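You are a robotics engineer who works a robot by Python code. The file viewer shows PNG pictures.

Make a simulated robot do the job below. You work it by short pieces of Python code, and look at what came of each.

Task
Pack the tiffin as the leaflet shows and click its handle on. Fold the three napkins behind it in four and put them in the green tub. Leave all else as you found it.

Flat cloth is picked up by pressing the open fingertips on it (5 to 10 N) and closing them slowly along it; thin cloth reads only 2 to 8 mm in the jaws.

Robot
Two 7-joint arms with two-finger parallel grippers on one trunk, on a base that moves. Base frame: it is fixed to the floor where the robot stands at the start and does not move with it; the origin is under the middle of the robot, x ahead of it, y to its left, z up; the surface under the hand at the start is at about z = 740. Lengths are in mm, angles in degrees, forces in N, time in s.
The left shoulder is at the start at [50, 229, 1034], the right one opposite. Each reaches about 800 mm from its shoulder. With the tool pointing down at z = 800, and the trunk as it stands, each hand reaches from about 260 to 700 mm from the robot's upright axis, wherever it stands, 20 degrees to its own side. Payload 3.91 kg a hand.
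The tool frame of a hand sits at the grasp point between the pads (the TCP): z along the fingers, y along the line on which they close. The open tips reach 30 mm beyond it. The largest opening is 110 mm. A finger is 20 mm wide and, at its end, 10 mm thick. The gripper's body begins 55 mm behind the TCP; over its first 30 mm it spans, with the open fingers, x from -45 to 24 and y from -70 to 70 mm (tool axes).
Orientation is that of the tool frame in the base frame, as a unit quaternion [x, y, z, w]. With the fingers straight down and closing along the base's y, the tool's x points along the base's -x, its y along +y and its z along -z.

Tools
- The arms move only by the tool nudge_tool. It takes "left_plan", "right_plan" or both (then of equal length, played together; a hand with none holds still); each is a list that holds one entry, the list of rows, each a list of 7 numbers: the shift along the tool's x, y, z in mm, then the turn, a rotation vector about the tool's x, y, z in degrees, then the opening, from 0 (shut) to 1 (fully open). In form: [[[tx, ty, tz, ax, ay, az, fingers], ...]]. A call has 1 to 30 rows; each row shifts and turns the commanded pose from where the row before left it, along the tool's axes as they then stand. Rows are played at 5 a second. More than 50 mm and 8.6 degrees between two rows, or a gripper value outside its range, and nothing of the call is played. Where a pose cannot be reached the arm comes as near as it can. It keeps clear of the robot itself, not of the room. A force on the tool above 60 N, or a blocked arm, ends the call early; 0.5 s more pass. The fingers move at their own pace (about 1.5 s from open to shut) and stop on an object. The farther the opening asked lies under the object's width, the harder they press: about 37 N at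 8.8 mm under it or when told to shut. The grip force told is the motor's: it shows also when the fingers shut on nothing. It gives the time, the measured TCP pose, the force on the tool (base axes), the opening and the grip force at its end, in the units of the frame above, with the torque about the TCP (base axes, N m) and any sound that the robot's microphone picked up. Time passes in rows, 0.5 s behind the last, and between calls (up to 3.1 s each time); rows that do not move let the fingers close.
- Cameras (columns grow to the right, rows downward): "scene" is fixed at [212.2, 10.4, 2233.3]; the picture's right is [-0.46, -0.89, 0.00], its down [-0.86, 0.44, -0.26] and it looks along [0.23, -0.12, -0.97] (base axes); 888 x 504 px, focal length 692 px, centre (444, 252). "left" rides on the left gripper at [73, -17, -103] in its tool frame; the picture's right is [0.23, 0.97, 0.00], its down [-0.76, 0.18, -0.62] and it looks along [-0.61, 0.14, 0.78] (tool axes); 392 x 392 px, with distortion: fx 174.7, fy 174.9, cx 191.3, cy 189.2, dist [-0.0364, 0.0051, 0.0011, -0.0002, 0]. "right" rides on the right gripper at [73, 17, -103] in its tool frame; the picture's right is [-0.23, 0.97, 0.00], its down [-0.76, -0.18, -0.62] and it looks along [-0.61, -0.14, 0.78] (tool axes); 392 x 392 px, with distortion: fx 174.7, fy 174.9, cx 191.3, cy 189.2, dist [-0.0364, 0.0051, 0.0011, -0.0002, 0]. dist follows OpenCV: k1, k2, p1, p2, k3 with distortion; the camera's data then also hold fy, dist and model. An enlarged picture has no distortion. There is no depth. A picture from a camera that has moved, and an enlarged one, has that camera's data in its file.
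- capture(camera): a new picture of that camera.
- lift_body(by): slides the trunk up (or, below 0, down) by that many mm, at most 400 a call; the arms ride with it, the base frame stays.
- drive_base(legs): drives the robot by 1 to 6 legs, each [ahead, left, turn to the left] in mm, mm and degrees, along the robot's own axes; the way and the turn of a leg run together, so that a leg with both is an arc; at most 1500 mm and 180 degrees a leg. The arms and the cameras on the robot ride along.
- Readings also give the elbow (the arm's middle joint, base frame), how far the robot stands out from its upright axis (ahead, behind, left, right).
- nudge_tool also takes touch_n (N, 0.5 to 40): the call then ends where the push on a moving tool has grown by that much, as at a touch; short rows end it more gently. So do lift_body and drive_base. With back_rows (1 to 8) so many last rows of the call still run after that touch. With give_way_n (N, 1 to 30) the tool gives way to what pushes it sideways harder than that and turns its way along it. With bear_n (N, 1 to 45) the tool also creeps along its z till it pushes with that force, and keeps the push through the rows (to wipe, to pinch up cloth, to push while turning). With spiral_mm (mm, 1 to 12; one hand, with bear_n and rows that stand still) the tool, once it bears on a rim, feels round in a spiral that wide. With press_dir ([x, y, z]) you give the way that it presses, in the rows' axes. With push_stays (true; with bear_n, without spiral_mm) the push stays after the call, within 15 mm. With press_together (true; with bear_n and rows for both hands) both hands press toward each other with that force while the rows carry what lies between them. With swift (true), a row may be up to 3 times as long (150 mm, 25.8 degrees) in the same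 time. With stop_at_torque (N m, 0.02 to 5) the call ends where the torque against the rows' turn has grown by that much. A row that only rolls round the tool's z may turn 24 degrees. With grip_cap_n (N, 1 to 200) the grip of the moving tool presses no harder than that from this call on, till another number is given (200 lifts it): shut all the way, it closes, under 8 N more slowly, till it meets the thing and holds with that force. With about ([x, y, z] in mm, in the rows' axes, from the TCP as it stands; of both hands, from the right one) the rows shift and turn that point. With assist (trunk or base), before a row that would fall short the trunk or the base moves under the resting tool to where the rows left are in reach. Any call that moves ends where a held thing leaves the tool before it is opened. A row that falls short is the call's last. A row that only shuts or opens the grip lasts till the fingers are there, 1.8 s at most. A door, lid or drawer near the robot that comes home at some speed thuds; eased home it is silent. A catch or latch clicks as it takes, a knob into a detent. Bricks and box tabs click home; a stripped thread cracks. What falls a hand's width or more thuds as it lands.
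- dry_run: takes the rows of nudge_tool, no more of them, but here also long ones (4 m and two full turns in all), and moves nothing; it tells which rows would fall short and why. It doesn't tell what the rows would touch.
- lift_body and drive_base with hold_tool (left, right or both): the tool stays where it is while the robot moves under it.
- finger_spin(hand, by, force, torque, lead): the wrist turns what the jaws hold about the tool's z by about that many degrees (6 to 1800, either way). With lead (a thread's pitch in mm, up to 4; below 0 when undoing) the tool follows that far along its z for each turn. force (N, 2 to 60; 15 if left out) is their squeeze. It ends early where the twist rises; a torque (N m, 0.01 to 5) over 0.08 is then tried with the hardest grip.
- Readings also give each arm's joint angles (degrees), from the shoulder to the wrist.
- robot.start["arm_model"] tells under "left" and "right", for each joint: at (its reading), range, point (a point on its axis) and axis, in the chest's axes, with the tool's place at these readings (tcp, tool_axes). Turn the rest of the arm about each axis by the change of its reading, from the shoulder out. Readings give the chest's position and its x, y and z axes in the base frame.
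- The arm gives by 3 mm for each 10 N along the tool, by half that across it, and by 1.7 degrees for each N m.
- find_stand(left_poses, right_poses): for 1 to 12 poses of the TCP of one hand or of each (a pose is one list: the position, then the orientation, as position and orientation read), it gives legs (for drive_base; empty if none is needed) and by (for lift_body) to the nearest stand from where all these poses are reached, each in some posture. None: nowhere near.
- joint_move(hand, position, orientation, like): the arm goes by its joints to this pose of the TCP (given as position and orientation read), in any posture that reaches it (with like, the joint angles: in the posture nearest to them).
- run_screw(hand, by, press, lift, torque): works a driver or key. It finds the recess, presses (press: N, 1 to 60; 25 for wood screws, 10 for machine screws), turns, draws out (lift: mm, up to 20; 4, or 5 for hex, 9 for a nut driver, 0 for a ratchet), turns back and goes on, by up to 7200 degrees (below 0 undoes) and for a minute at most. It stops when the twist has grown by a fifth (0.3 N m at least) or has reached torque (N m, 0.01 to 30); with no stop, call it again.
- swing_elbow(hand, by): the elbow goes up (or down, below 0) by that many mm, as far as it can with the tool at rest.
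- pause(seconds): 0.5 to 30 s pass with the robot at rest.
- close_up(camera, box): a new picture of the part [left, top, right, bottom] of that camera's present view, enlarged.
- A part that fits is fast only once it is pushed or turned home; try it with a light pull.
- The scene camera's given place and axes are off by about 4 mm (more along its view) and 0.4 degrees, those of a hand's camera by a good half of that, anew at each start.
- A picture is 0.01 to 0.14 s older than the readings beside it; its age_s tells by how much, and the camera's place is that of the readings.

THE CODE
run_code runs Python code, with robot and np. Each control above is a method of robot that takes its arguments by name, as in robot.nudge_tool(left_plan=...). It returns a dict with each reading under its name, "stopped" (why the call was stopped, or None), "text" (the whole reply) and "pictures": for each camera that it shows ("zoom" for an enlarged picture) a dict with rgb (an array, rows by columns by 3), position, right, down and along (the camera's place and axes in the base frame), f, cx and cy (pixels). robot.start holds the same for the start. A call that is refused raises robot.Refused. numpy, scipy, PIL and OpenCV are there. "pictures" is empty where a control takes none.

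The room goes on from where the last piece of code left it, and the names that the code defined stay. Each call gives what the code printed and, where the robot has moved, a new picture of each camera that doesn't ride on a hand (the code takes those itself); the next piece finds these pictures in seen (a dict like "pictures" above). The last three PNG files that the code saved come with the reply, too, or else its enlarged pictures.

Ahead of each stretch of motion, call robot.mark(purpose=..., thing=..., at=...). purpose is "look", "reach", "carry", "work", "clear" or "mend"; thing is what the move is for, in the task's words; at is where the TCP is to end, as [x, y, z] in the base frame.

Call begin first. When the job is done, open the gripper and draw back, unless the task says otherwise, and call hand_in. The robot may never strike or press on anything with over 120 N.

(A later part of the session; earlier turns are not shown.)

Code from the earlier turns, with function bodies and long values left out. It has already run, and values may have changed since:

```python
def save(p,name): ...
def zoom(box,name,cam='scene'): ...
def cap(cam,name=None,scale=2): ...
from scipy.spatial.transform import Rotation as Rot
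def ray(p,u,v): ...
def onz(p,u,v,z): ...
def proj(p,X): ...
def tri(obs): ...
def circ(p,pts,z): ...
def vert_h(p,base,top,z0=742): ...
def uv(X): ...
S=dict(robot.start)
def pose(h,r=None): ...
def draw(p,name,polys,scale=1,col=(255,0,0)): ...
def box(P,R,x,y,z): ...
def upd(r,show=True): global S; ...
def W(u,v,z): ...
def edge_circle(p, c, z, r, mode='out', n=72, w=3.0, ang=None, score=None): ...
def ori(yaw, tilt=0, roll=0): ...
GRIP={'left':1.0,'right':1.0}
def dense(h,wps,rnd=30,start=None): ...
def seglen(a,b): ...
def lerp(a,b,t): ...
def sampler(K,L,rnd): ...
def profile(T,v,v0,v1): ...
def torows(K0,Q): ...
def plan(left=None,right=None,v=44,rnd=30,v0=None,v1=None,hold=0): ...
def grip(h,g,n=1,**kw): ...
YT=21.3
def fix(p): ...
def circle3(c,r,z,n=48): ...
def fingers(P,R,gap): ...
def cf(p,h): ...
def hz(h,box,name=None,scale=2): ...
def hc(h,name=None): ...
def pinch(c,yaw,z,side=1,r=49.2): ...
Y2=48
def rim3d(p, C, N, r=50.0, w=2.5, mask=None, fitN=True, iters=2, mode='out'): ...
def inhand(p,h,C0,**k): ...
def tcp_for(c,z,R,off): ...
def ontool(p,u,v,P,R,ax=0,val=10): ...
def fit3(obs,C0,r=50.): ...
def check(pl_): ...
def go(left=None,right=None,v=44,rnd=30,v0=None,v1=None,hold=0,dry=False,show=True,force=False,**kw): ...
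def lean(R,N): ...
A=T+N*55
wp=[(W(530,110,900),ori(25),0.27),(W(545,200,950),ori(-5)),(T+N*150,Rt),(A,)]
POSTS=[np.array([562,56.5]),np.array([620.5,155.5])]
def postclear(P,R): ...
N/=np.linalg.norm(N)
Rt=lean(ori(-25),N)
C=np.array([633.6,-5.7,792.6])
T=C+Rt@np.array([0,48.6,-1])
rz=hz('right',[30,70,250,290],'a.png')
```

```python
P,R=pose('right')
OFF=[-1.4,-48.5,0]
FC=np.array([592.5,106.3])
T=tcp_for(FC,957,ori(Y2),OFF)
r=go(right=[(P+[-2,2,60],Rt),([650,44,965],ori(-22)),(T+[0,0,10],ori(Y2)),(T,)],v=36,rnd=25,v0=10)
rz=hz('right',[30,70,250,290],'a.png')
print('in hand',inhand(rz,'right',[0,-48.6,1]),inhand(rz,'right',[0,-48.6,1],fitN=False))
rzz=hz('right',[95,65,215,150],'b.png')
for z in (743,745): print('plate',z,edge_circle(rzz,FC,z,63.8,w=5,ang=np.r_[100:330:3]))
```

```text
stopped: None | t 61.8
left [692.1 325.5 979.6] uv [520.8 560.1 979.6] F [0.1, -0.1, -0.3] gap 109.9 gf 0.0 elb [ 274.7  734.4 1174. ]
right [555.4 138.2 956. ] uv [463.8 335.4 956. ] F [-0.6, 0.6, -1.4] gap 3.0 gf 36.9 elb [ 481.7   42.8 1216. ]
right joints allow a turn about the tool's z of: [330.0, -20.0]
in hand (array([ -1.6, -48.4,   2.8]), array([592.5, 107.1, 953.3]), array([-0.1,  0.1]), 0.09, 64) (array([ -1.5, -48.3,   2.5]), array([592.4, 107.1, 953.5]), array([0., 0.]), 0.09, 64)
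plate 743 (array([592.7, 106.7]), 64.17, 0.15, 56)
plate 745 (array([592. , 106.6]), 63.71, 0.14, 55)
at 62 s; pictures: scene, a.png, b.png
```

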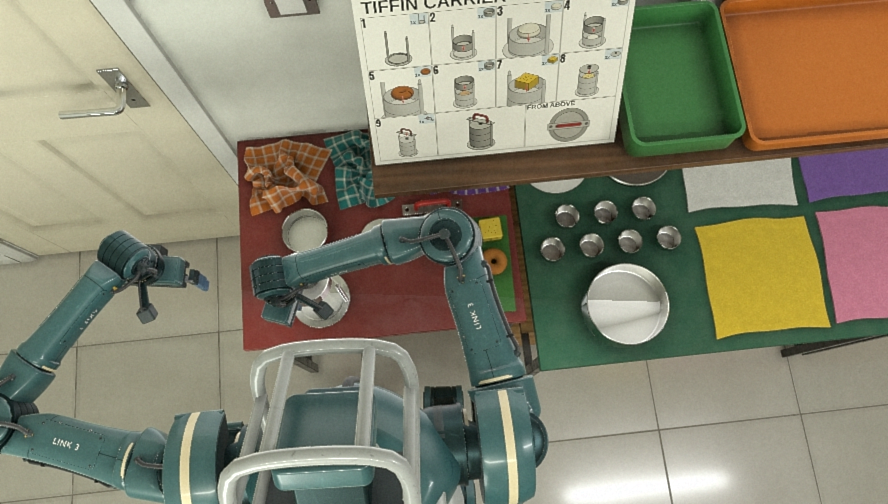

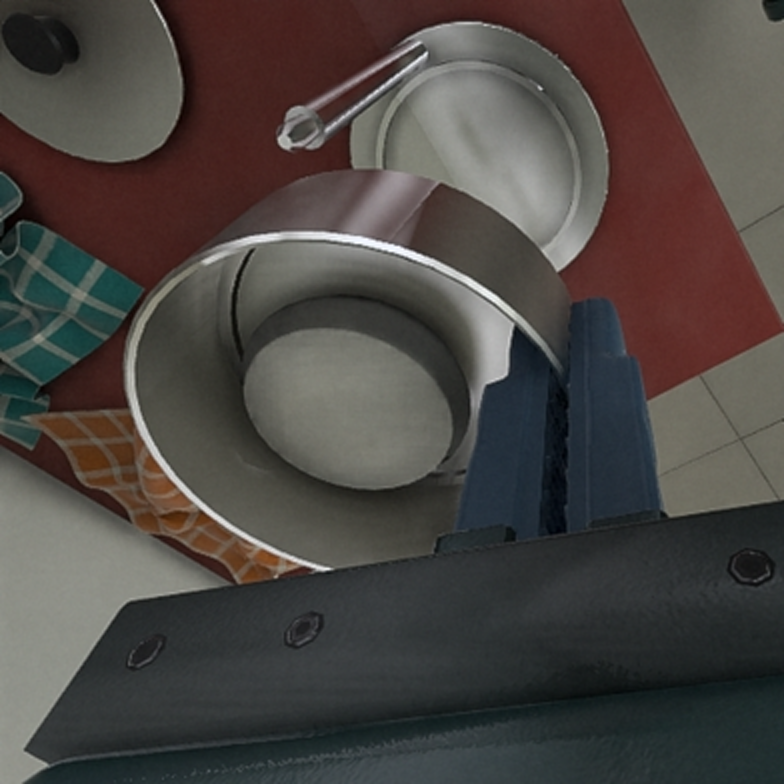

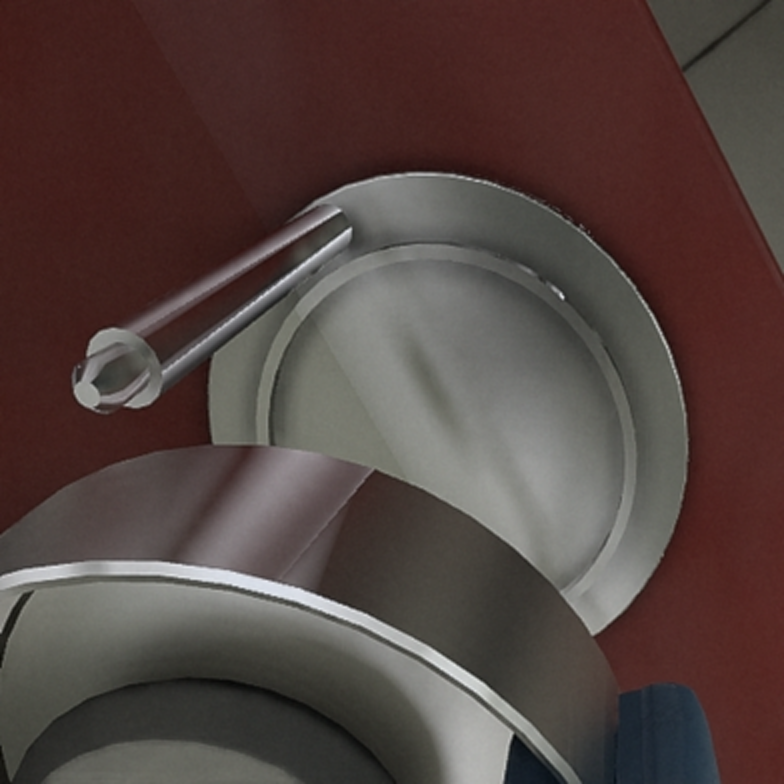

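```python
OFF=[-1.5,-48.4,0]
T=tcp_for([593,107.2],950,ori(Y2),OFF)
r=go(right=[(T,ori(Y2)),(T+[0,0,-30],)],v=8,rnd=3,touch_n=3,show=False)
if not r['stopped']:
    r=go(right=[(tcp_for([594.3,107.2],812,ori(Y2),OFF),ori(Y2))],v=22)
rz=hz('right',[30,70,250,290],'a.png')
print('after',inhand(rz,'right',[0,-49,2],fitN=False))
rzz=hz('right',[100,75,220,175])
print(rim3d(rzz,np.r_[594.6,107.3,745],[0,0,1],r=63.8,w=4,fitN=False,mask=lambda X:140<np.degrees(np.arctan2(X[1]-FC[1],X[0]-FC[0]))%360<235))
```

```text
stopped: None | t 65.5
left [692.1 325.5 979.5] uv [520.8 560.1 979.5] F [0.3, 0.0, -0.1] gap 109.9 gf 0.0 elb [ 274.7  734.4 1174. ]
right [556.6 138.3 812.1] uv [464.9 335.9 812.1] F [0.3, -0.1, -1.5] gap 3.0 gf 36.5 elb [ 473.7   65.5 1131.1]
right joints allow a turn about the tool's z of: [330.0, -10.0]
after (array([ -1.9, -48.5,   2.7]), array([593.8, 107.1, 809.3]), array([0., 0.]), 0.09, 64)
(array([593.2, 107.3, 744.9]), array([0., 0.]), 0.08, 31)
at 66 s; pictures: scene, a.png
```

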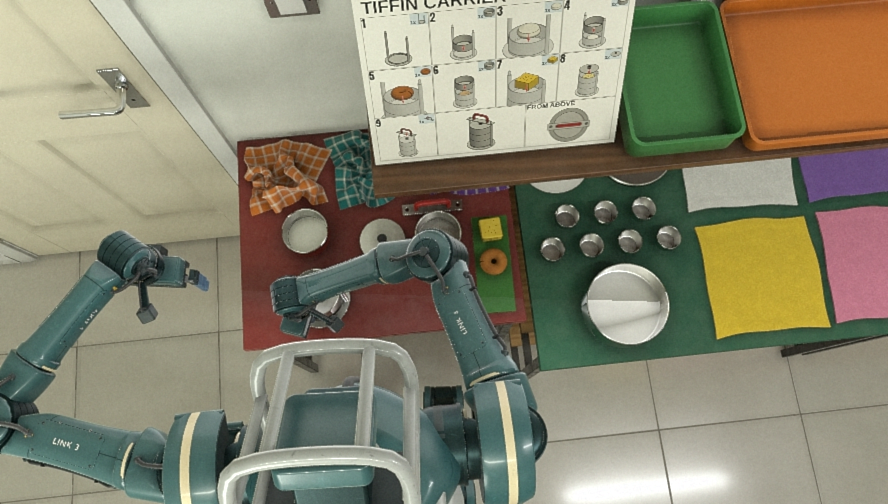

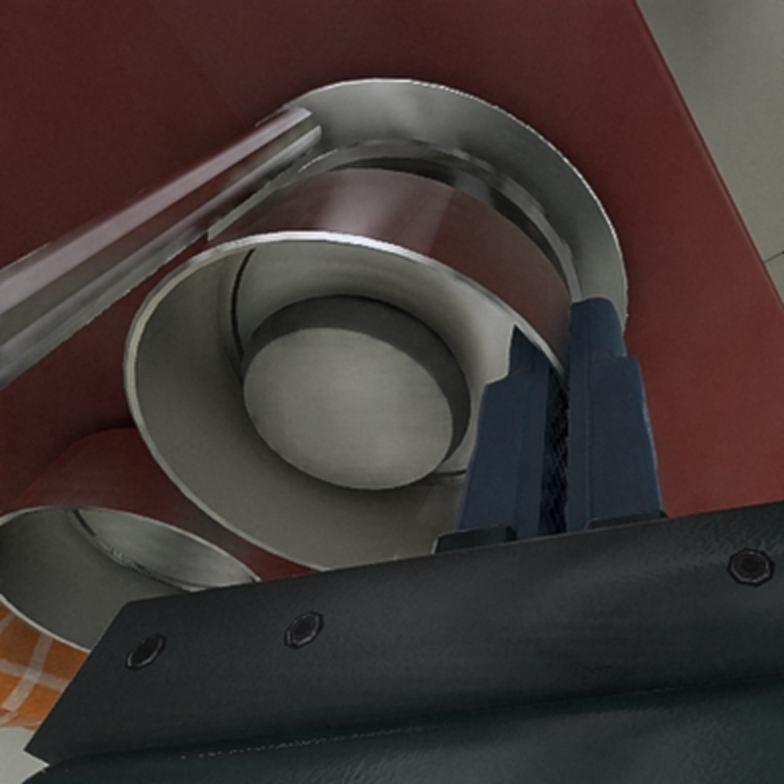

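```python
P,R=pose('right')
T=P+[-0.5,0.2,0]
r=go(right=[(np.r_[T[:2],804],ori(Y2)),(np.r_[T[:2],787],)],v=3,v0=4,v1=2,rnd=2,touch_n=3)
rz=hz('right',[30,70,250,290],'a.png')
print('after',inhand(rz,'right',[0,-49,2]))
lz=hz('left',[0,20,140,160],'b.png')
```

```text
stopped: stopped in row 9 (right hand): the force on the tool changed by as much as was asked; the commanded pose now lies on the row's line, as far along as the tool got | t 67.8
left [692.  325.5 979.5] uv [520.7 560.1 979.5] F [0.0, -0.2, -0.3] gap 109.9 gf 0.2 elb [ 274.7  734.4 1174. ]
right [556.2 138.7 791.3] uv [464.3 336.1 791.3] F [-0.2, -0.1, -0.5] gap 3.0 gf 37.2 elb [ 469.4   68.2 1118.1]
right joints allow a turn about the tool's z of: [350.0, -10.0] stopped in row 9 (right hand): the force on the tool changed by as much as was asked; the commanded pose now lies on the row's line, as far along as the tool got
after (array([ -1.5, -47.9,   2. ]), array([592.9, 107.8, 789.3]), array([ 0.5, -0.5]), 0.11, 64)
at 68 s; pictures: scene, a.png, b.png
```

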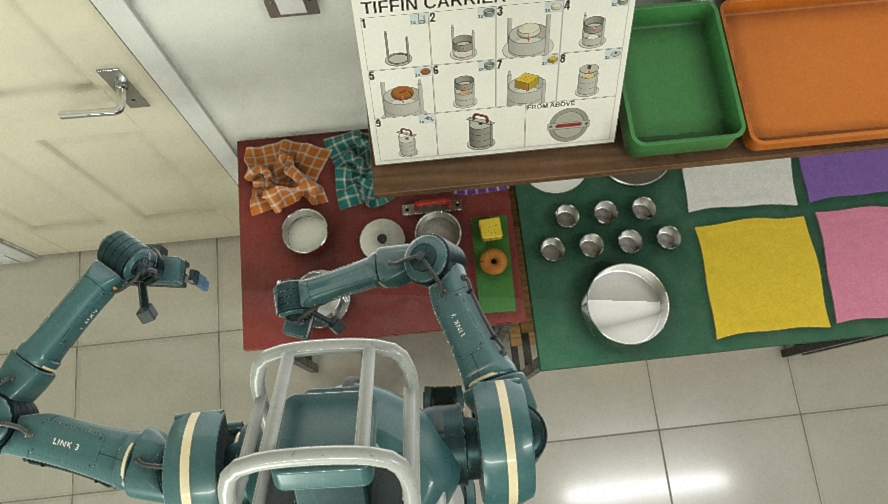

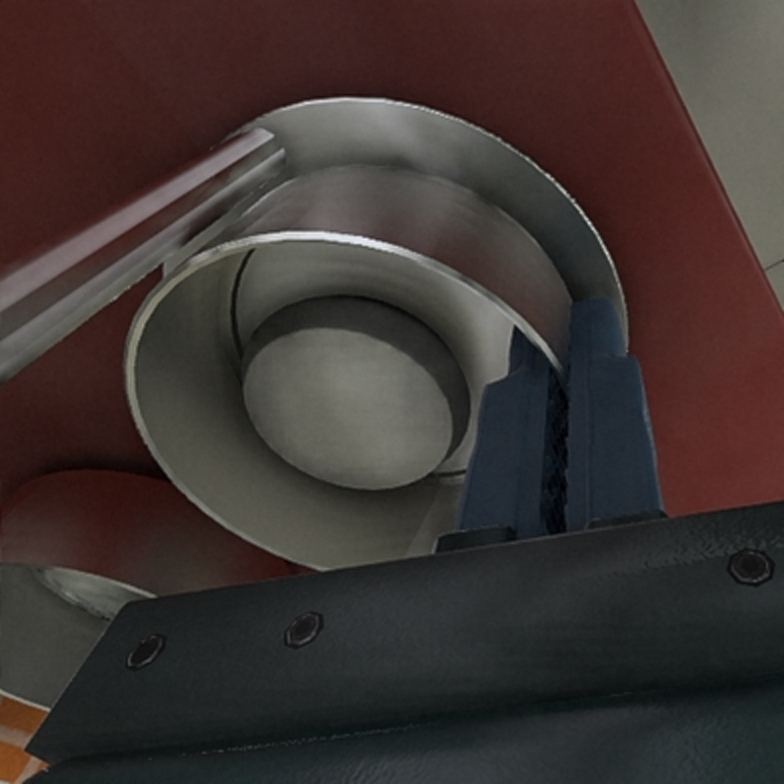

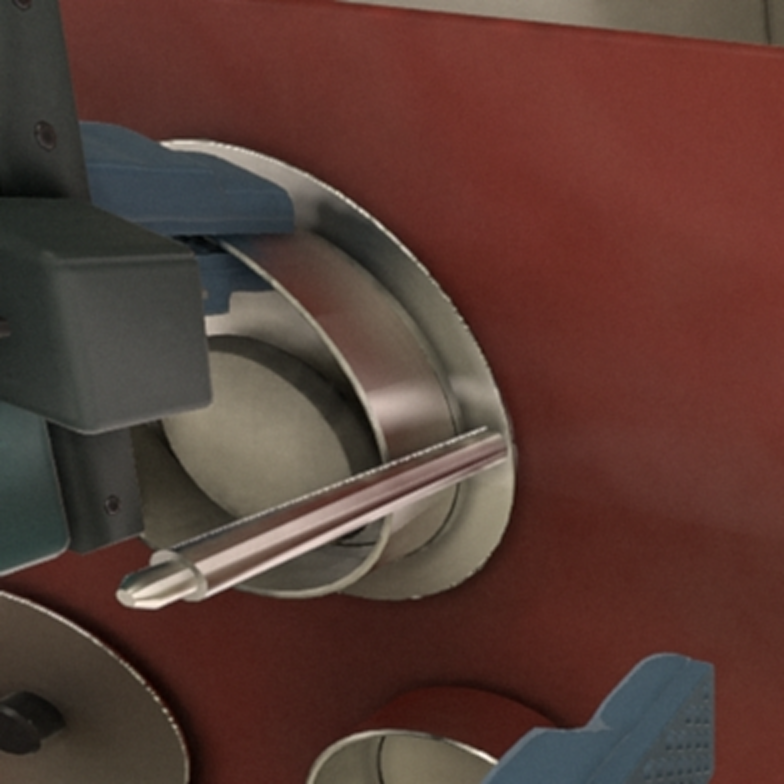

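```python
P,R=pose('right')
robot.mark(purpose='clear',thing='first tin',at=[P[0],P[1],945])
r=grip('right',0.16)
YA=22
T=pinch([599,-184.4],YA,825,r=48.6)
robot.mark(purpose='reach',thing='second tin',at=[T[0],T[1],787])
r=go(right=[(np.r_[P[:2],945],ori(Y2),0.16),(W(480,200,945),ori(30),0.2),(W(530,95,830),ori(YA),0.24),(T,)],rnd=25,v0=10,v=42)
rz=hz('right',[30,60,250,280],'a.png')
lz=hz('left',[0,20,140,160],'b.png')
print(rim3d(rz,[599,-184.4,786],[0,0,1],w=4,fitN=False,iters=3), S['right_joint angles'])
print('tin1',rim3d(lz,[593,103,790],[0,0,1],w=4,iters=3))
```

```text
stopped: None | t 68.4
left [692.1 325.5 979.5] uv [520.8 560.1 979.5] F [-0.1, 0.0, -0.1] gap 109.9 gf 0.0 elb [ 274.7  734.4 1174. ]
right [556.2 138.8 791.2] uv [464.3 336.2 791.2] F [0.0, 0.2, -0.2] gap 17.9 gf 0.1 elb [ 469.3   68.9 1118. ]
right joints allow a turn about the tool's z of: [350.0, -10.0]
stopped: None | t 71.9
left [692.  325.5 979.5] uv [520.7 560.1 979.5] F [0.0, -0.1, -0.1] gap 109.9 gf 0.0 elb [ 275.   734.5 1171.1]
right [ 580.6 -140.3  824.6] uv [591.   86.4 824.6] F [-0.3, 0.2, -0.4] gap 26.9 gf 0.0 elb [ 461.5 -145.6 1157.1]
right joints allow a turn about the tool's z of: [330.0, -10.0]
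(array([ 598.7, -184.7,  786. ]), array([0., 0.]), 0.15, 105) [86.9, 27.6, -116.7, 90.8, -93.1, 61.7, -159.4]
tin1 (array([593.1, 102.1, 790.8]), array([0.6, 1. ]), 0.17, 96)
at 72 s; pictures: scene, a.png, b.png
```

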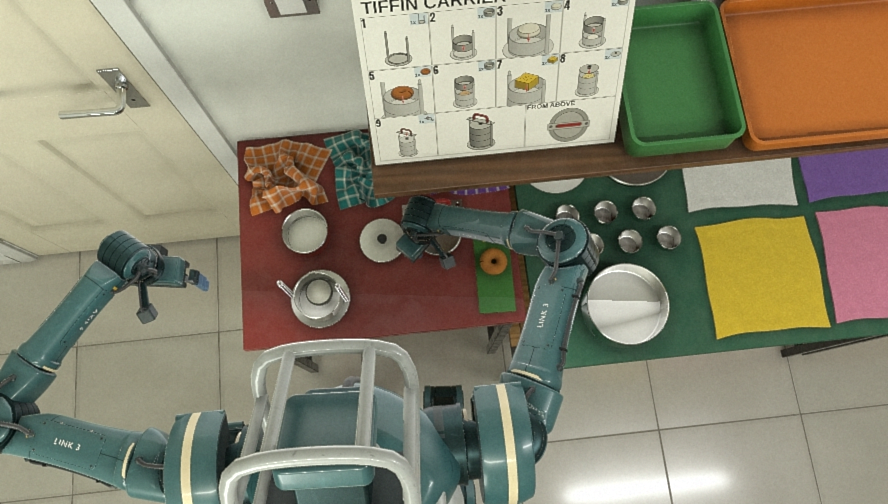

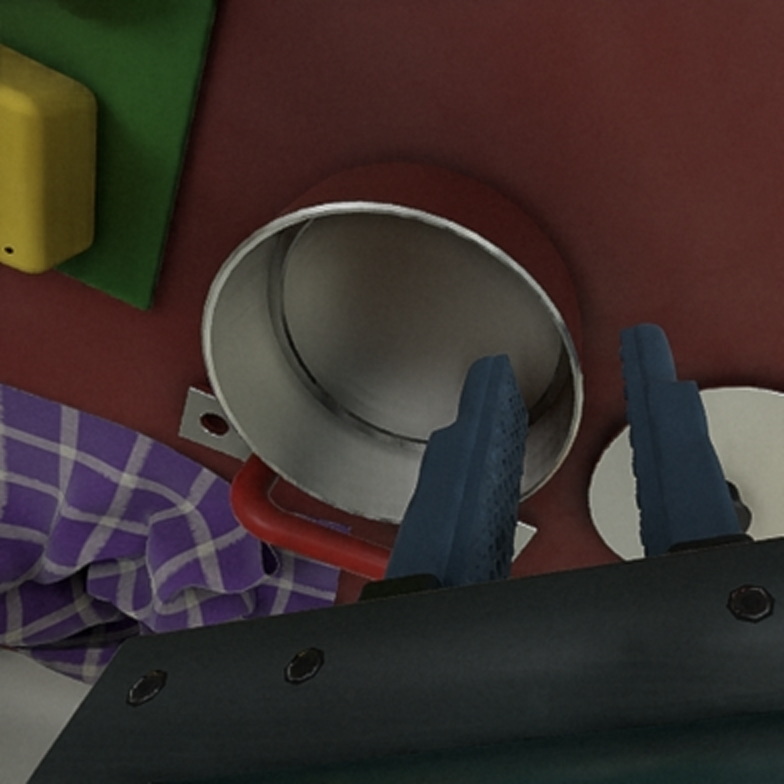

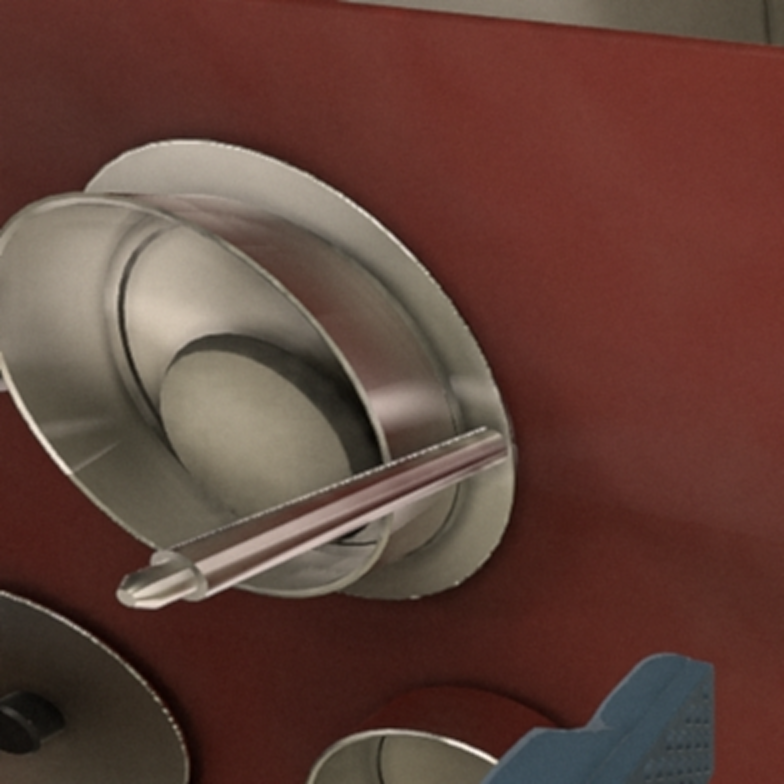

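```python
T=pinch([598.9,-184.7],YA,787,r=48.6)
r=go(right=[(T,ori(YA))],v=15,v1=5,show=False)
r=grip('right',0.0)
rz=hz('right',[30,70,250,290])
o=inhand(rz,'right',[0,-48.6,1],fitN=False); print('in hand',o)
assert 2<S['right_finger_gap']<5
OFF=[o[0][0],o[0][1],0]
T2=tcp_for([593,107.2],957,ori(Y2),OFF)
robot.mark(purpose='carry',thing='second tin',at=[T2[0],T2[1],831])
r=go(right=[(T+[0,0,25],ori(YA)),(W(520,105,840),),(W(490,160,968),ori(28)),(T2+[0,0,10],ori(Y2)),(T2,)],v=38,rnd=30,v0=10)
rz=hz('right',[30,70,250,290],'a.png')
print('in hand',inhand(rz,'right',[0,-48.6,1]),inhand(rz,'right',[0,-48.6,1],fitN=False))
rzz=hz('right',[95,65,215,150],'b.png')
for z in (743,745): print('plate',z,edge_circle(rzz,FC,z,63.8,w=5,ang=np.r_[100:250:3]))
```

```text
stopped: None | t 74.0
left [692.  325.5 979.5] uv [520.7 560.1 979.5] F [0.1, 0.1, 0.0] gap 109.9 gf 0.0 elb [ 275.   734.5 1171.1]
right [ 580.8 -139.9  786.8] uv [591.1  86.8 786.8] F [0.1, -0.4, -0.1] gap 3.0 gf 37.0 elb [ 463.9 -134.8 1134.9]
right joints allow a turn about the tool's z of: [330.0, -10.0]
in hand (array([ -1.9, -48.2,   0.4]), array([ 600.2, -184.1,  786.6]), array([0., 0.]), 0.1, 64)
stopped: None | t 77.2
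left [692.1 325.3 979.6] uv [520.9 559.9 979.6] F [0.0, 0.2, 0.2] gap 109.9 gf 0.0 elb [ 275.   734.6 1169.2]
right [554.8 139.  955.9] uv [462.9 335.9 955.9] F [0.3, -0.3, -1.3] gap 3.0 gf 37.1 elb [ 481.1   44.6 1215. ]
right joints allow a turn about the tool's z of: [330.0, -20.0]
in hand (array([ -2. , -48.3,   0.9]), array([592.2, 108.4, 955. ]), array([-0., -0.]), 0.13, 64) (array([ -1.9, -48.3,   0.8]), array([592.2, 108.4, 955. ]), array([0., 0.]), 0.08, 64)
plate 743 (array([592.2, 107.9]), 64.02, 0.13, 47)
plate 745 (array([591.5, 107.8]), 63.55, 0.13, 47)
at 77 s; pictures: scene, a.png, b.png
```

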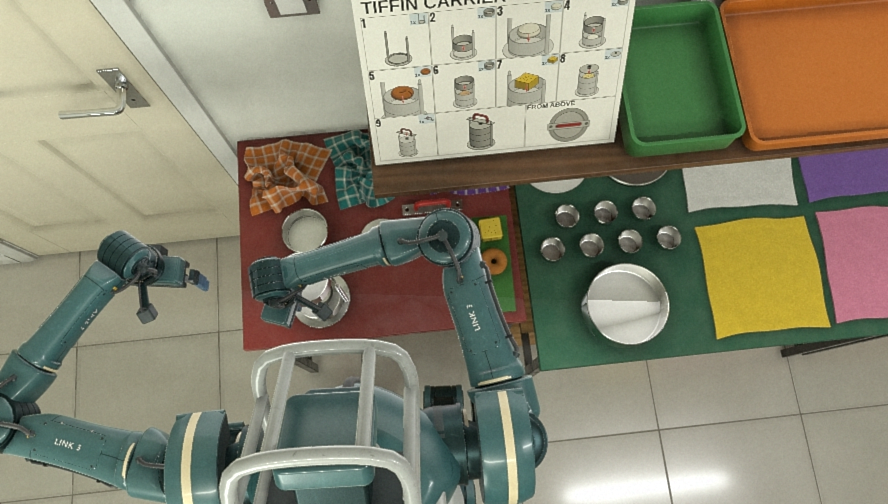

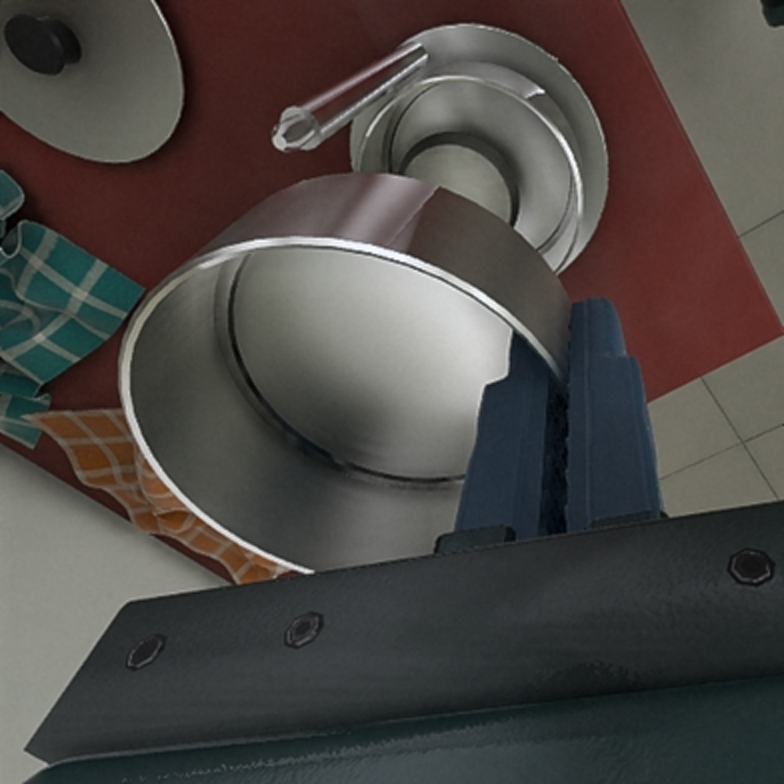

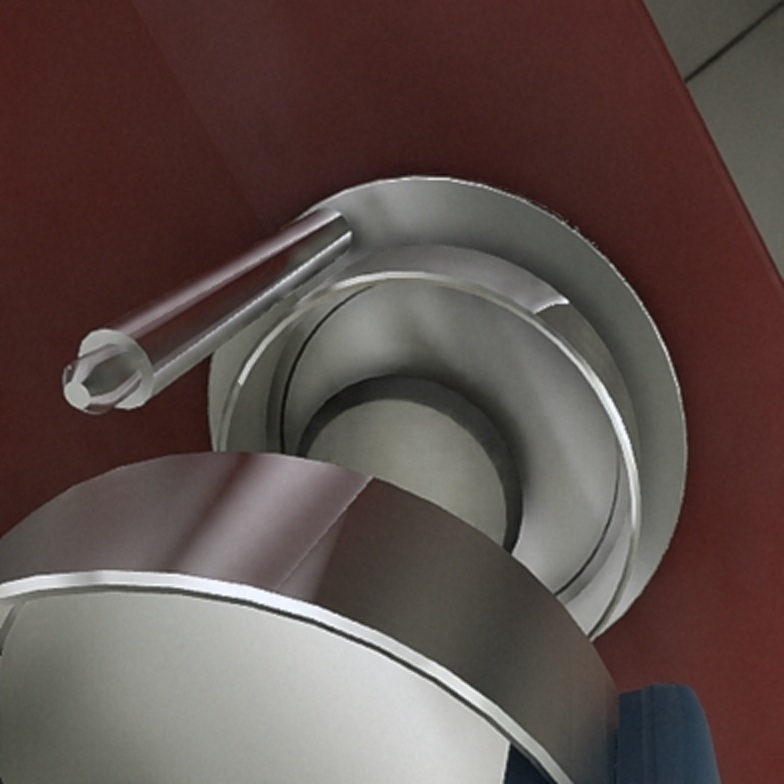

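```python
OFF=[-1.9,-48.3,0]
T=tcp_for([592.8,107.7],950,ori(Y2),OFF)
r=go(right=[(T,ori(Y2)),(T+[0,0,-30],)],v=8,rnd=3,touch_n=3,show=False)
if not r['stopped']:
    r=go(right=[(tcp_for([593.2,107.6],852,ori(Y2),OFF),ori(Y2))],v=22)
rz=hz('right',[30,70,250,290])
print('after',inhand(rz,'right',[0,-49,1],fitN=False))
rzz=hz('right',[100,75,220,175],'a.png')
az=lambda X:np.degrees(np.arctan2(X[1]-FC[1],X[0]-FC[0]))%360
print(rim3d(rzz,np.r_[593,107.5,745],[0,0,1],r=63.8,w=3,fitN=False,mask=lambda X:130<az(X)<230))
print(edge_circle(rzz,[593,107.5],789.7,50,w=2.5,ang=np.r_[160:235:2]))
```

```text
stopped: None | t 80.9
left [692.  325.5 979.5] uv [520.7 560.1 979.5] F [0.0, 0.1, 0.1] gap 109.9 gf 0.0 elb [ 275.   734.6 1169.2]
right [556.  138.2 851.9] uv [464.3 335.6 851.9] F [0.0, 0.2, -1.5] gap 3.0 gf 36.8 elb [ 479.1   57.8 1155.8]
right joints allow a turn about the tool's z of: [320.0, -20.0]
after (array([ -1.6, -48.4,   0.7]), array([593. , 106.9, 851.3]), array([0., 0.]), 0.11, 64)
(array([593.1, 107.1, 745.4]), array([0., 0.]), 0.09, 33)
(array([591.9, 107.8]), 50.01, 0.06, 31)
at 81 s; pictures: scene, a.png
```

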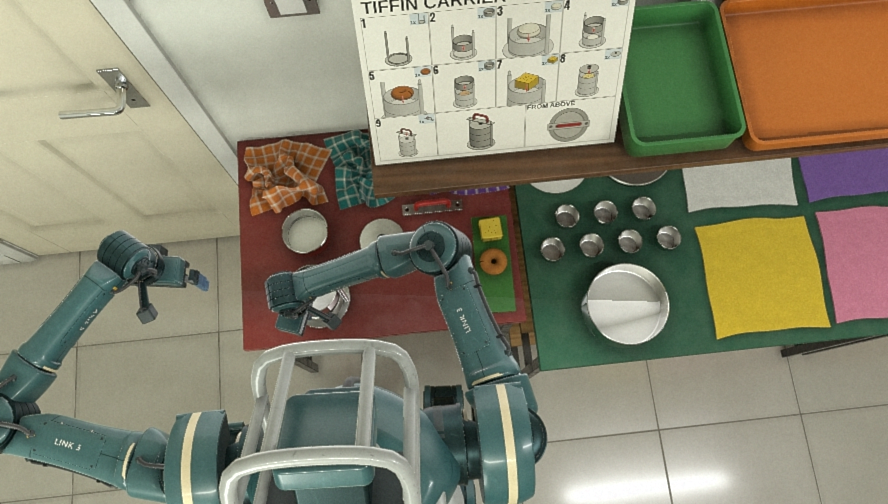

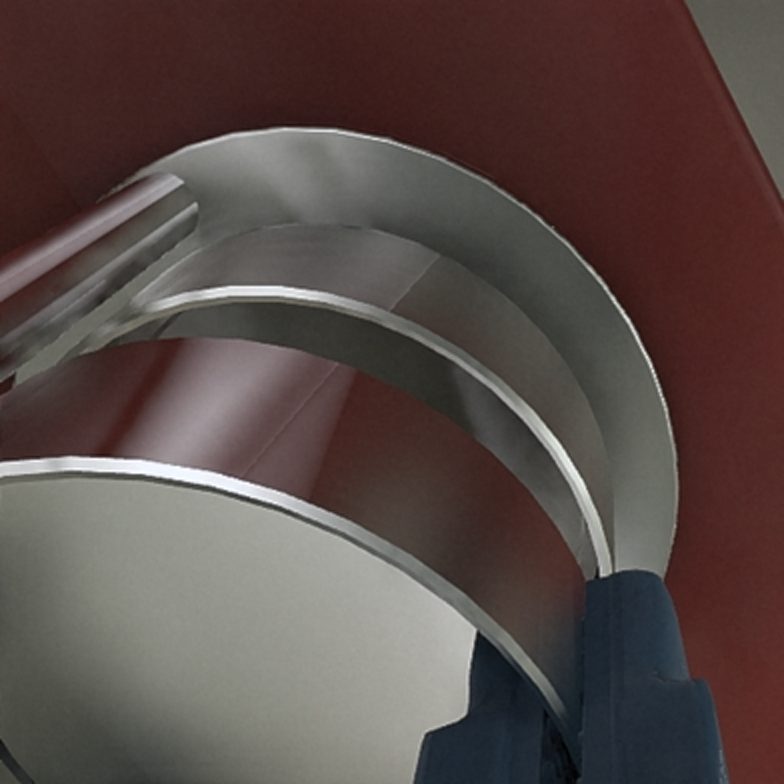

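```python
P,R=pose('right')
T=P+[-0.6,0.7,0]
r=go(right=[(np.r_[T[:2],844],ori(Y2)),(np.r_[T[:2],824],)],v=3,v0=4,v1=2,rnd=2,touch_n=3)
rz=hz('right',[30,70,250,290],'a.png')
print('after',inhand(rz,'right',[0,-49,1]))
lz=hz('left',[0,20,140,160],'b.png')
```

```text
stopped: stopped in row 10 (right hand): the force on the tool changed by as much as was asked; the commanded pose now lies on the row's line, as far along as the tool got | t 83.5
left [691.9 325.5 979.5] uv [520.6 560.1 979.5] F [-0.2, 0.1, -0.3] gap 109.9 gf 0.2 elb [ 275.   734.6 1169.2]
right [555.4 139.  827.4] uv [463.5 336.1 827.4] F [0.0, 0.1, 0.4] gap 3.0 gf 36.9 elb [ 476.3   62.1 1139.9]
right joints allow a turn about the tool's z of: [330.0, -10.0] stopped in row 10 (right hand): the force on the tool changed by as much as was asked; the commanded pose now lies on the row's line, as far along as the tool got
after (array([ -1.9, -48.4,   0.5]), array([592.4, 107.8, 826.8]), array([0.5, 0.2]), 0.09, 61)
at 83 s; pictures: scene, a.png, b.png
```

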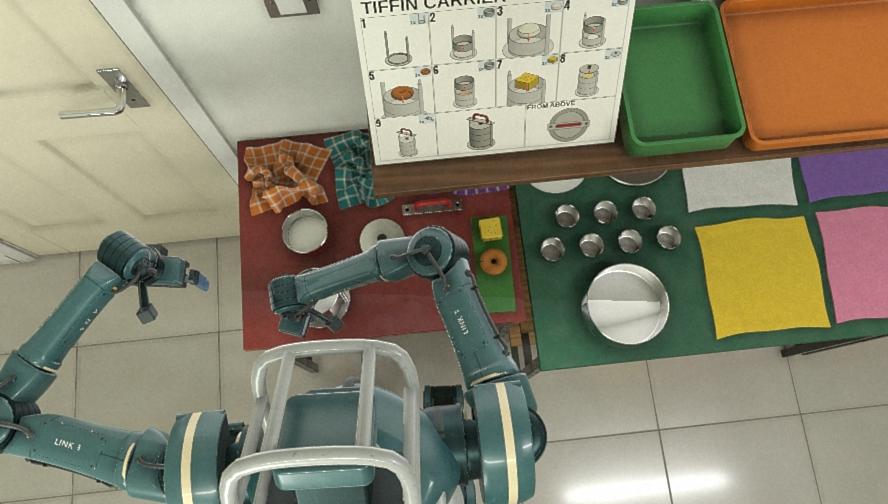

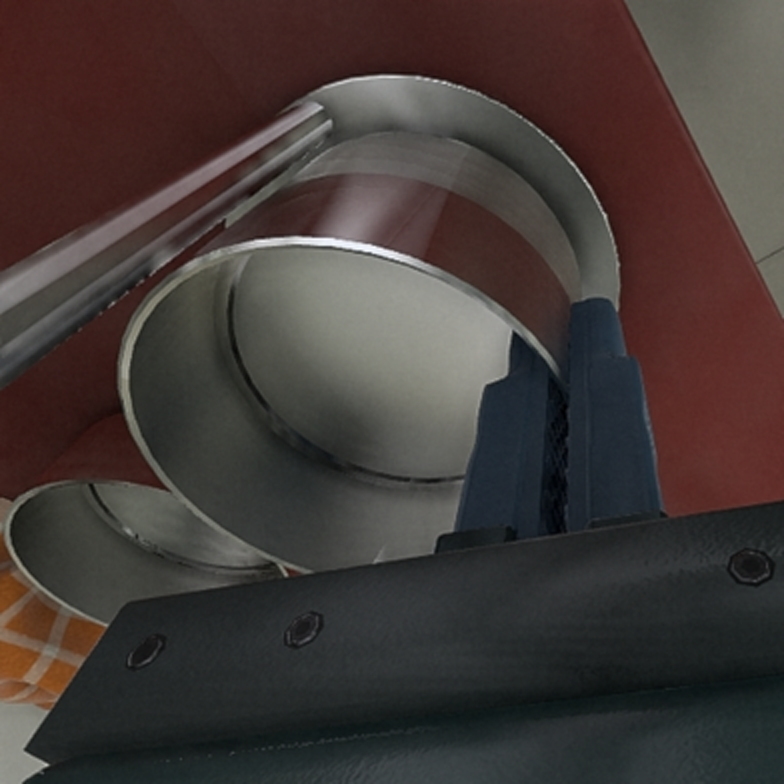

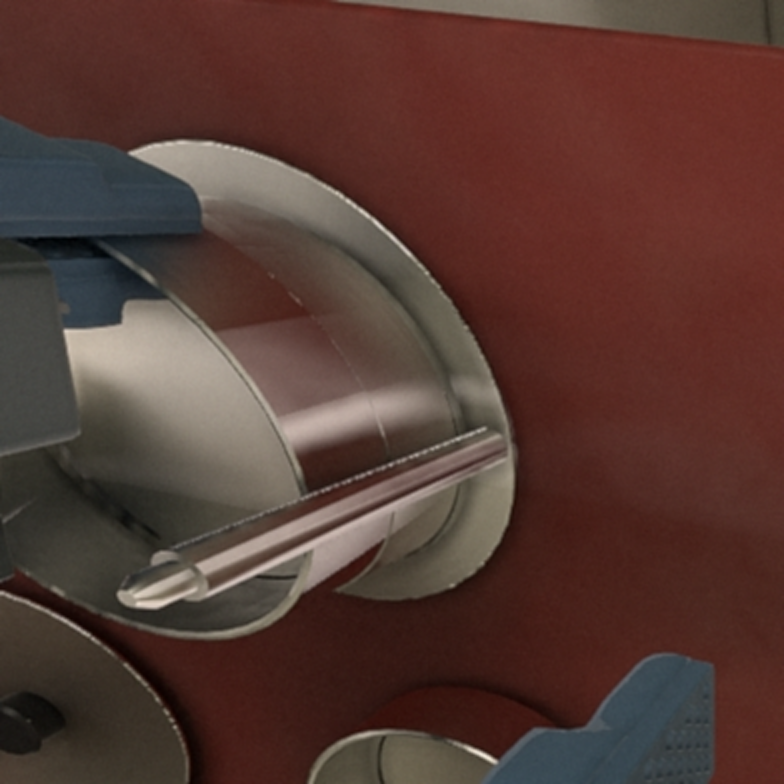

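```python
P,R=pose('right')
robot.mark(purpose='clear',thing='second tin',at=[P[0],P[1],945])
r=grip('right',0.16)
robot.mark(purpose='reach',thing='vada',at=[494,-269.5,778])
r=go(right=[(np.r_[P[:2],945],ori(Y2),0.16),(W(480,200,945),ori(30),0.3),(W(525,-50,850),ori(2),0.68),([494,-269.5,820],ori(0))],rnd=30,v0=10,v=44)
rz=hz('right',[110,80,270,240],'a.png')
lz=hz('left',[0,20,140,160],'b.png')
red=lambda im:im[...,0]-im[...,1]
for z in (751,754,757): print(z,edge_circle(rz,[494,-269.5],z,30.1,w=5,score=red))
```

```text
stopped: None | t 84.0
left [692.  325.5 979.6] uv [520.7 560.1 979.6] F [-0.1, 0.1, -0.2] gap 109.9 gf 0.1 elb [ 275.   734.6 1169.2]
right [555.4 138.9 827.3] uv [463.5 336.  827.3] F [-0.3, -0.1, 0.0] gap 17.9 gf 0.0 elb [ 476.3   62.1 1139.9]
right joints allow a turn about the tool's z of: [330.0, -10.0]
stopped: None | t 87.7
left [692.  325.5 979.6] uv [520.7 560.1 979.6] F [-0.1, -0.4, 0.1] gap 109.9 gf 0.1 elb [ 274.8  734.5 1171.1]
right [ 493.  -270.   818.8] uv [558.1 -66.7 818.8] F [0.2, -0.2, -0.3] gap 74.5 gf 0.1 elb [ 382.8 -252.5 1167.9]
right joints allow a turn about the tool's z of: [320.0, -20.0]
751 (array([ 497.1, -268.8]), 31.88, 0.28, 60)
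754 (array([ 495.8, -268.4]), 31.32, 0.33, 62)
757 (array([ 494.6, -268.1]), 30.78, 0.28, 56)
at 88 s; pictures: scene, a.png, b.png
```

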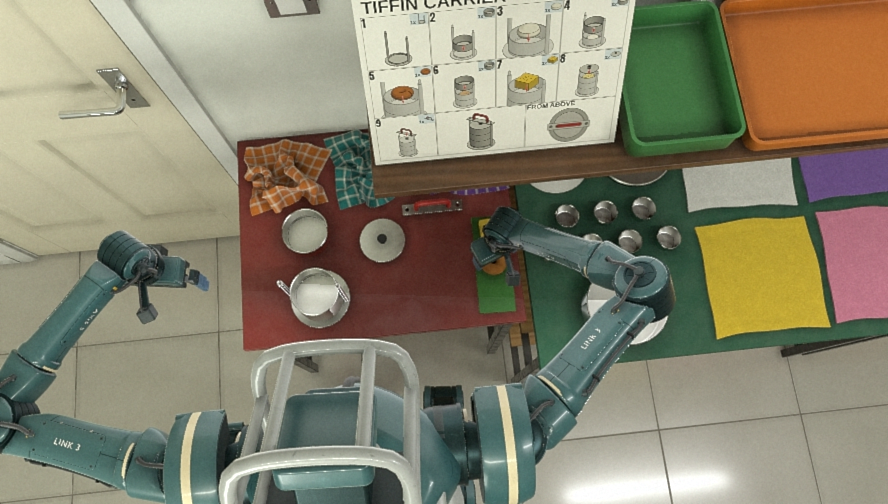

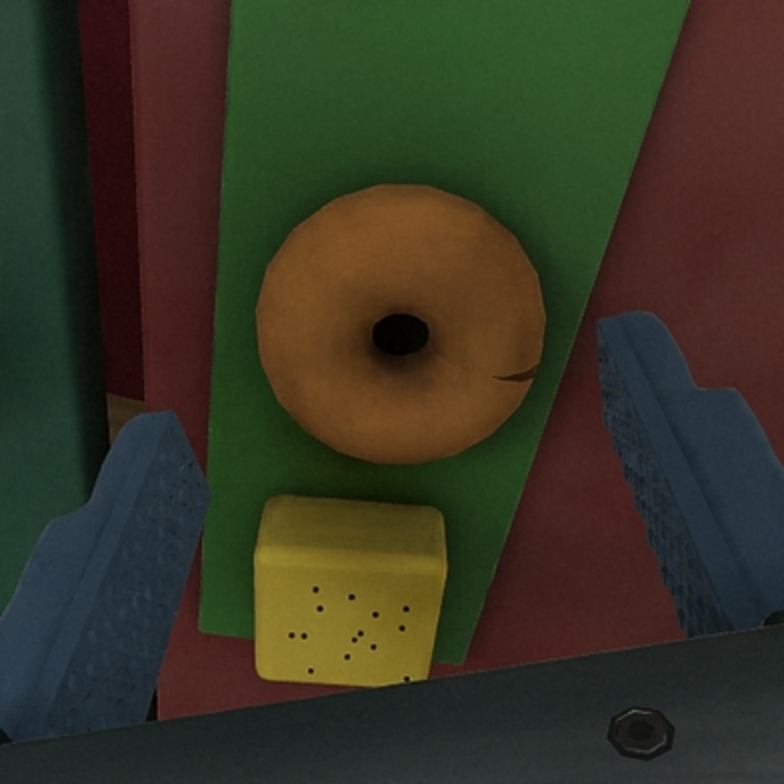

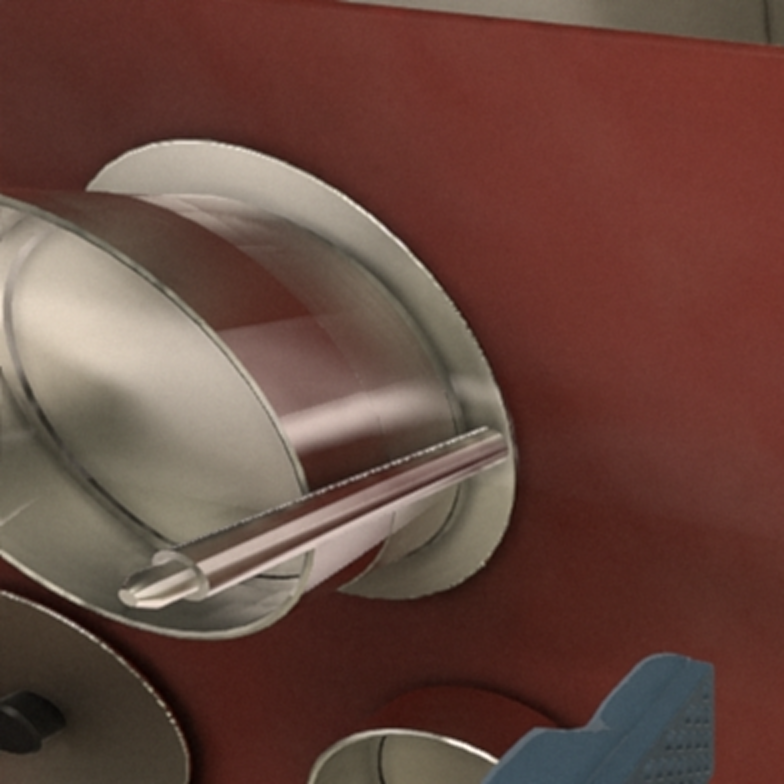

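```python
rzv=rz
r=go(right=[([495,-268.3,803],ori(0)),([495,-268.3,780],)],v=16,v1=5,rnd=8,show=False)
r=grip('right',0.0,grip_cap_n=8)
assert 52<S['right_finger_gap']<62
FC=np.array([592.6,107.7])
robot.mark(purpose='carry',thing='vada',at=[592.6,107.7,831])
r=go(right=[([495,-268.3,820],ori(0)),(W(520,0,880),ori(5)),(W(500,190,955),ori(18)),(np.r_[FC,955],ori(YT)),(np.r_[FC,872],)],v=36,rnd=30,v0=10)
rz=hz('right',[90,70,290,270],'a.png')
print(rim3d(rz,np.r_[FC,827],[0,0,1],w=3,fitN=False,mask=lambda X:X[0]<590))
```

```text
stopped: None | t 90.6
left [692.  325.5 979.5] uv [520.7 560.1 979.5] F [-0.2, -0.4, 0.0] gap 109.9 gf 0.1 elb [ 274.8  734.5 1171.1]
right [ 495.5 -267.8  780. ] uv [559.6 -63.7 780. ] F [-0.2, -0.5, -0.3] gap 58.2 gf 6.7 elb [ 394.6 -239.  1147.9]
right joints allow a turn about the tool's z of: [320.0, -20.0]
stopped: stopped in row 9 (right hand): the held thing left the tool; the commanded pose is now the measured one | t 92.9
left [691.9 325.3 979.6] uv [520.7 559.9 979.6] F [0.2, -0.1, -0.4] gap 109.9 gf 0.1 elb [ 275.   734.6 1169. ]
right [511.5 -87.5 923.5] uv [507.2 109.6 923.5] F [0.0, -0.2, -0.2] gap 45.3 gf 0.0 elb [ 449.  -167.8 1212.9]
right joints allow a turn about the tool's z of: [300.0, -40.0] heard: thud stopped in row 9 (right hand): the held thing left the tool; the commanded pose is now the measured one
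Traceback (most recent call last):
  File "code53", line 10, in <module>
    print(rim3d(rz,np.r_[FC,827],[0,0,1],w=3,fitN=False,mask=lambda X:X[0]<590))
          ~~~~~^^^^^^^^^^^^^^^^^^^^^^^^^^^^^^^^^^^^^^^^^^^^^^^^^^^^^^^^^^^^^^^^
  File "code21", line 22, in rim3d
    s=least_squares(res,np.r_[C,N[:2]/N[2]],loss='cauchy',f_scale=0.2);C=s.x[:3]
  File "code21", line 20, in res
    n=np.array([x[3],x[4],1.]) if fitN else N; n=n/np.linalg.norm(n);t=((x[:3]-o)@n)/(D@n)
                                                                                      ~^~
ValueError: matmul: Input operand 1 has a mismatch in its core dimension 0, with gufunc signature (n?,k),(k,m?)->(n?,m?) (size 3 is different from 0)
at 93 s; pictures: scene, a.png
```

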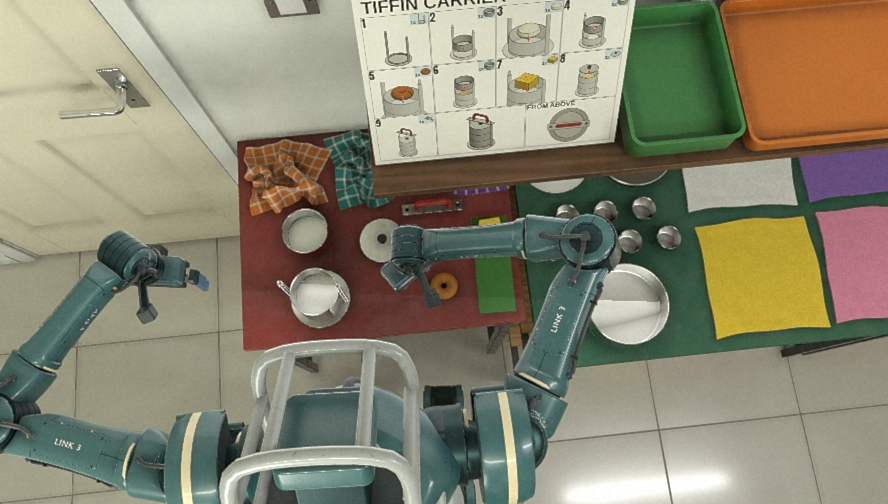

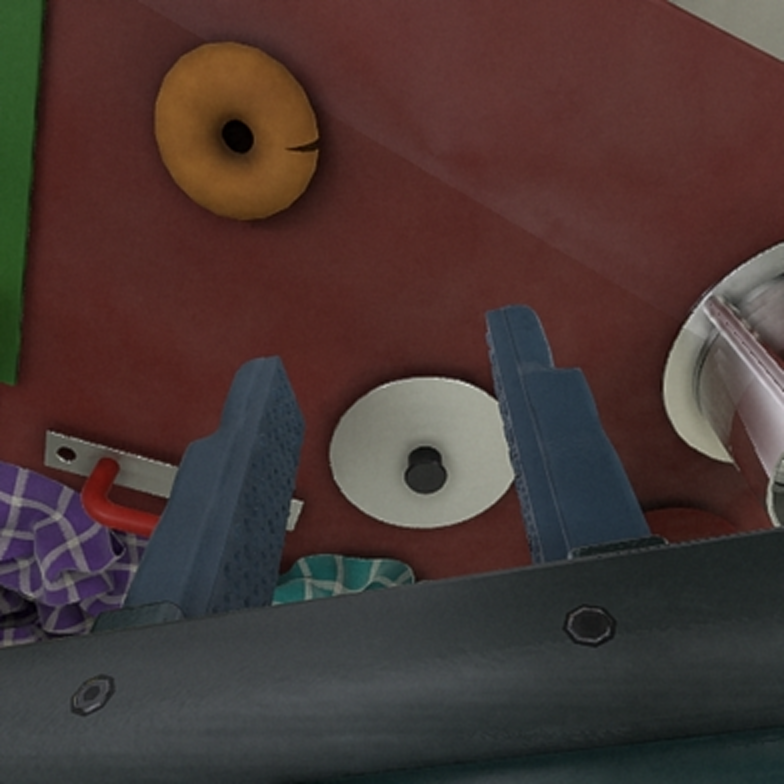

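```python
c0,_,_=circ(rz,[(155/2,120/2),(225/2,42/2),(319/2,150/2),(250/2,219/2)],753)
print(c0)
zv=fix(zoom([420,262,470,310],'a.png'))
ob=lambda im:im[...,1]
print(edge_circle(rz,c0,753,30.3,w=4,score=ob), edge_circle(zv,c0,753,30.3,w=6,score=ob))
```

```text
[ 493.5 -145.6]
(array([ 493.2, -146.1]), 30.16, 0.19, 62) (array([ 489.9, -146.2]), 29.87, 0.13, 55)
at 95 s; pictures: a.png
```

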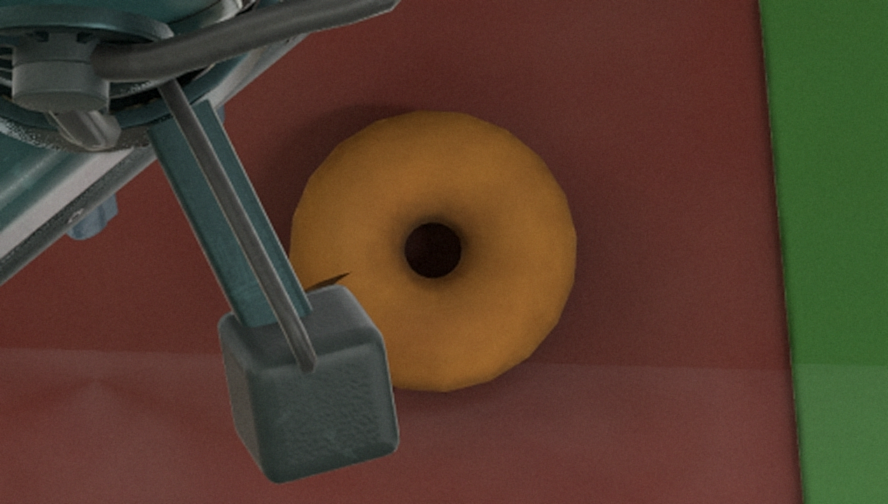

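```python
robot.mark(purpose='mend',thing='vada',at=[494,-146,773])
r=go(right=[([494.5,-146,850],ori(YT),0.68),([494.5,-146,785],)],v=30,v1=7,rnd=25,show=False)
rz=hz('right',[110,80,270,240],'a.png')
print(edge_circle(rz,[494.5,-146],753,30.3,w=4,score=ob),pose('right')[0])
rows=[[0,0,2.5,0,0,0,0.68]]*8+[[0,0,-1.5,0,0,0,0.68]]
r=upd(robot.nudge_tool(right_plan=[rows],touch_n=3,back_rows=1))
```

```text
(array([ 497.3, -145.2]), 31.19, 0.41, 56) [ 493.8 -146.1  785.1]
stopped: None | t 99.6
left [692.  325.5 979.6] uv [520.7 560.1 979.6] F [-0.1, -0.3, -0.1] gap 109.9 gf 0.1 elb [ 275.   734.6 1169. ]
right [ 494.7 -145.6  775.8] uv [513.3  49.4 775.8] F [0.1, -0.3, 0.0] gap 74.8 gf 0.0 elb [ 437.4 -185.2 1137. ]
right joints allow a turn about the tool's z of: [360.0, -30.0] a touch in row 6; it went on from row 9
at 100 s; pictures: scene, a.png
```

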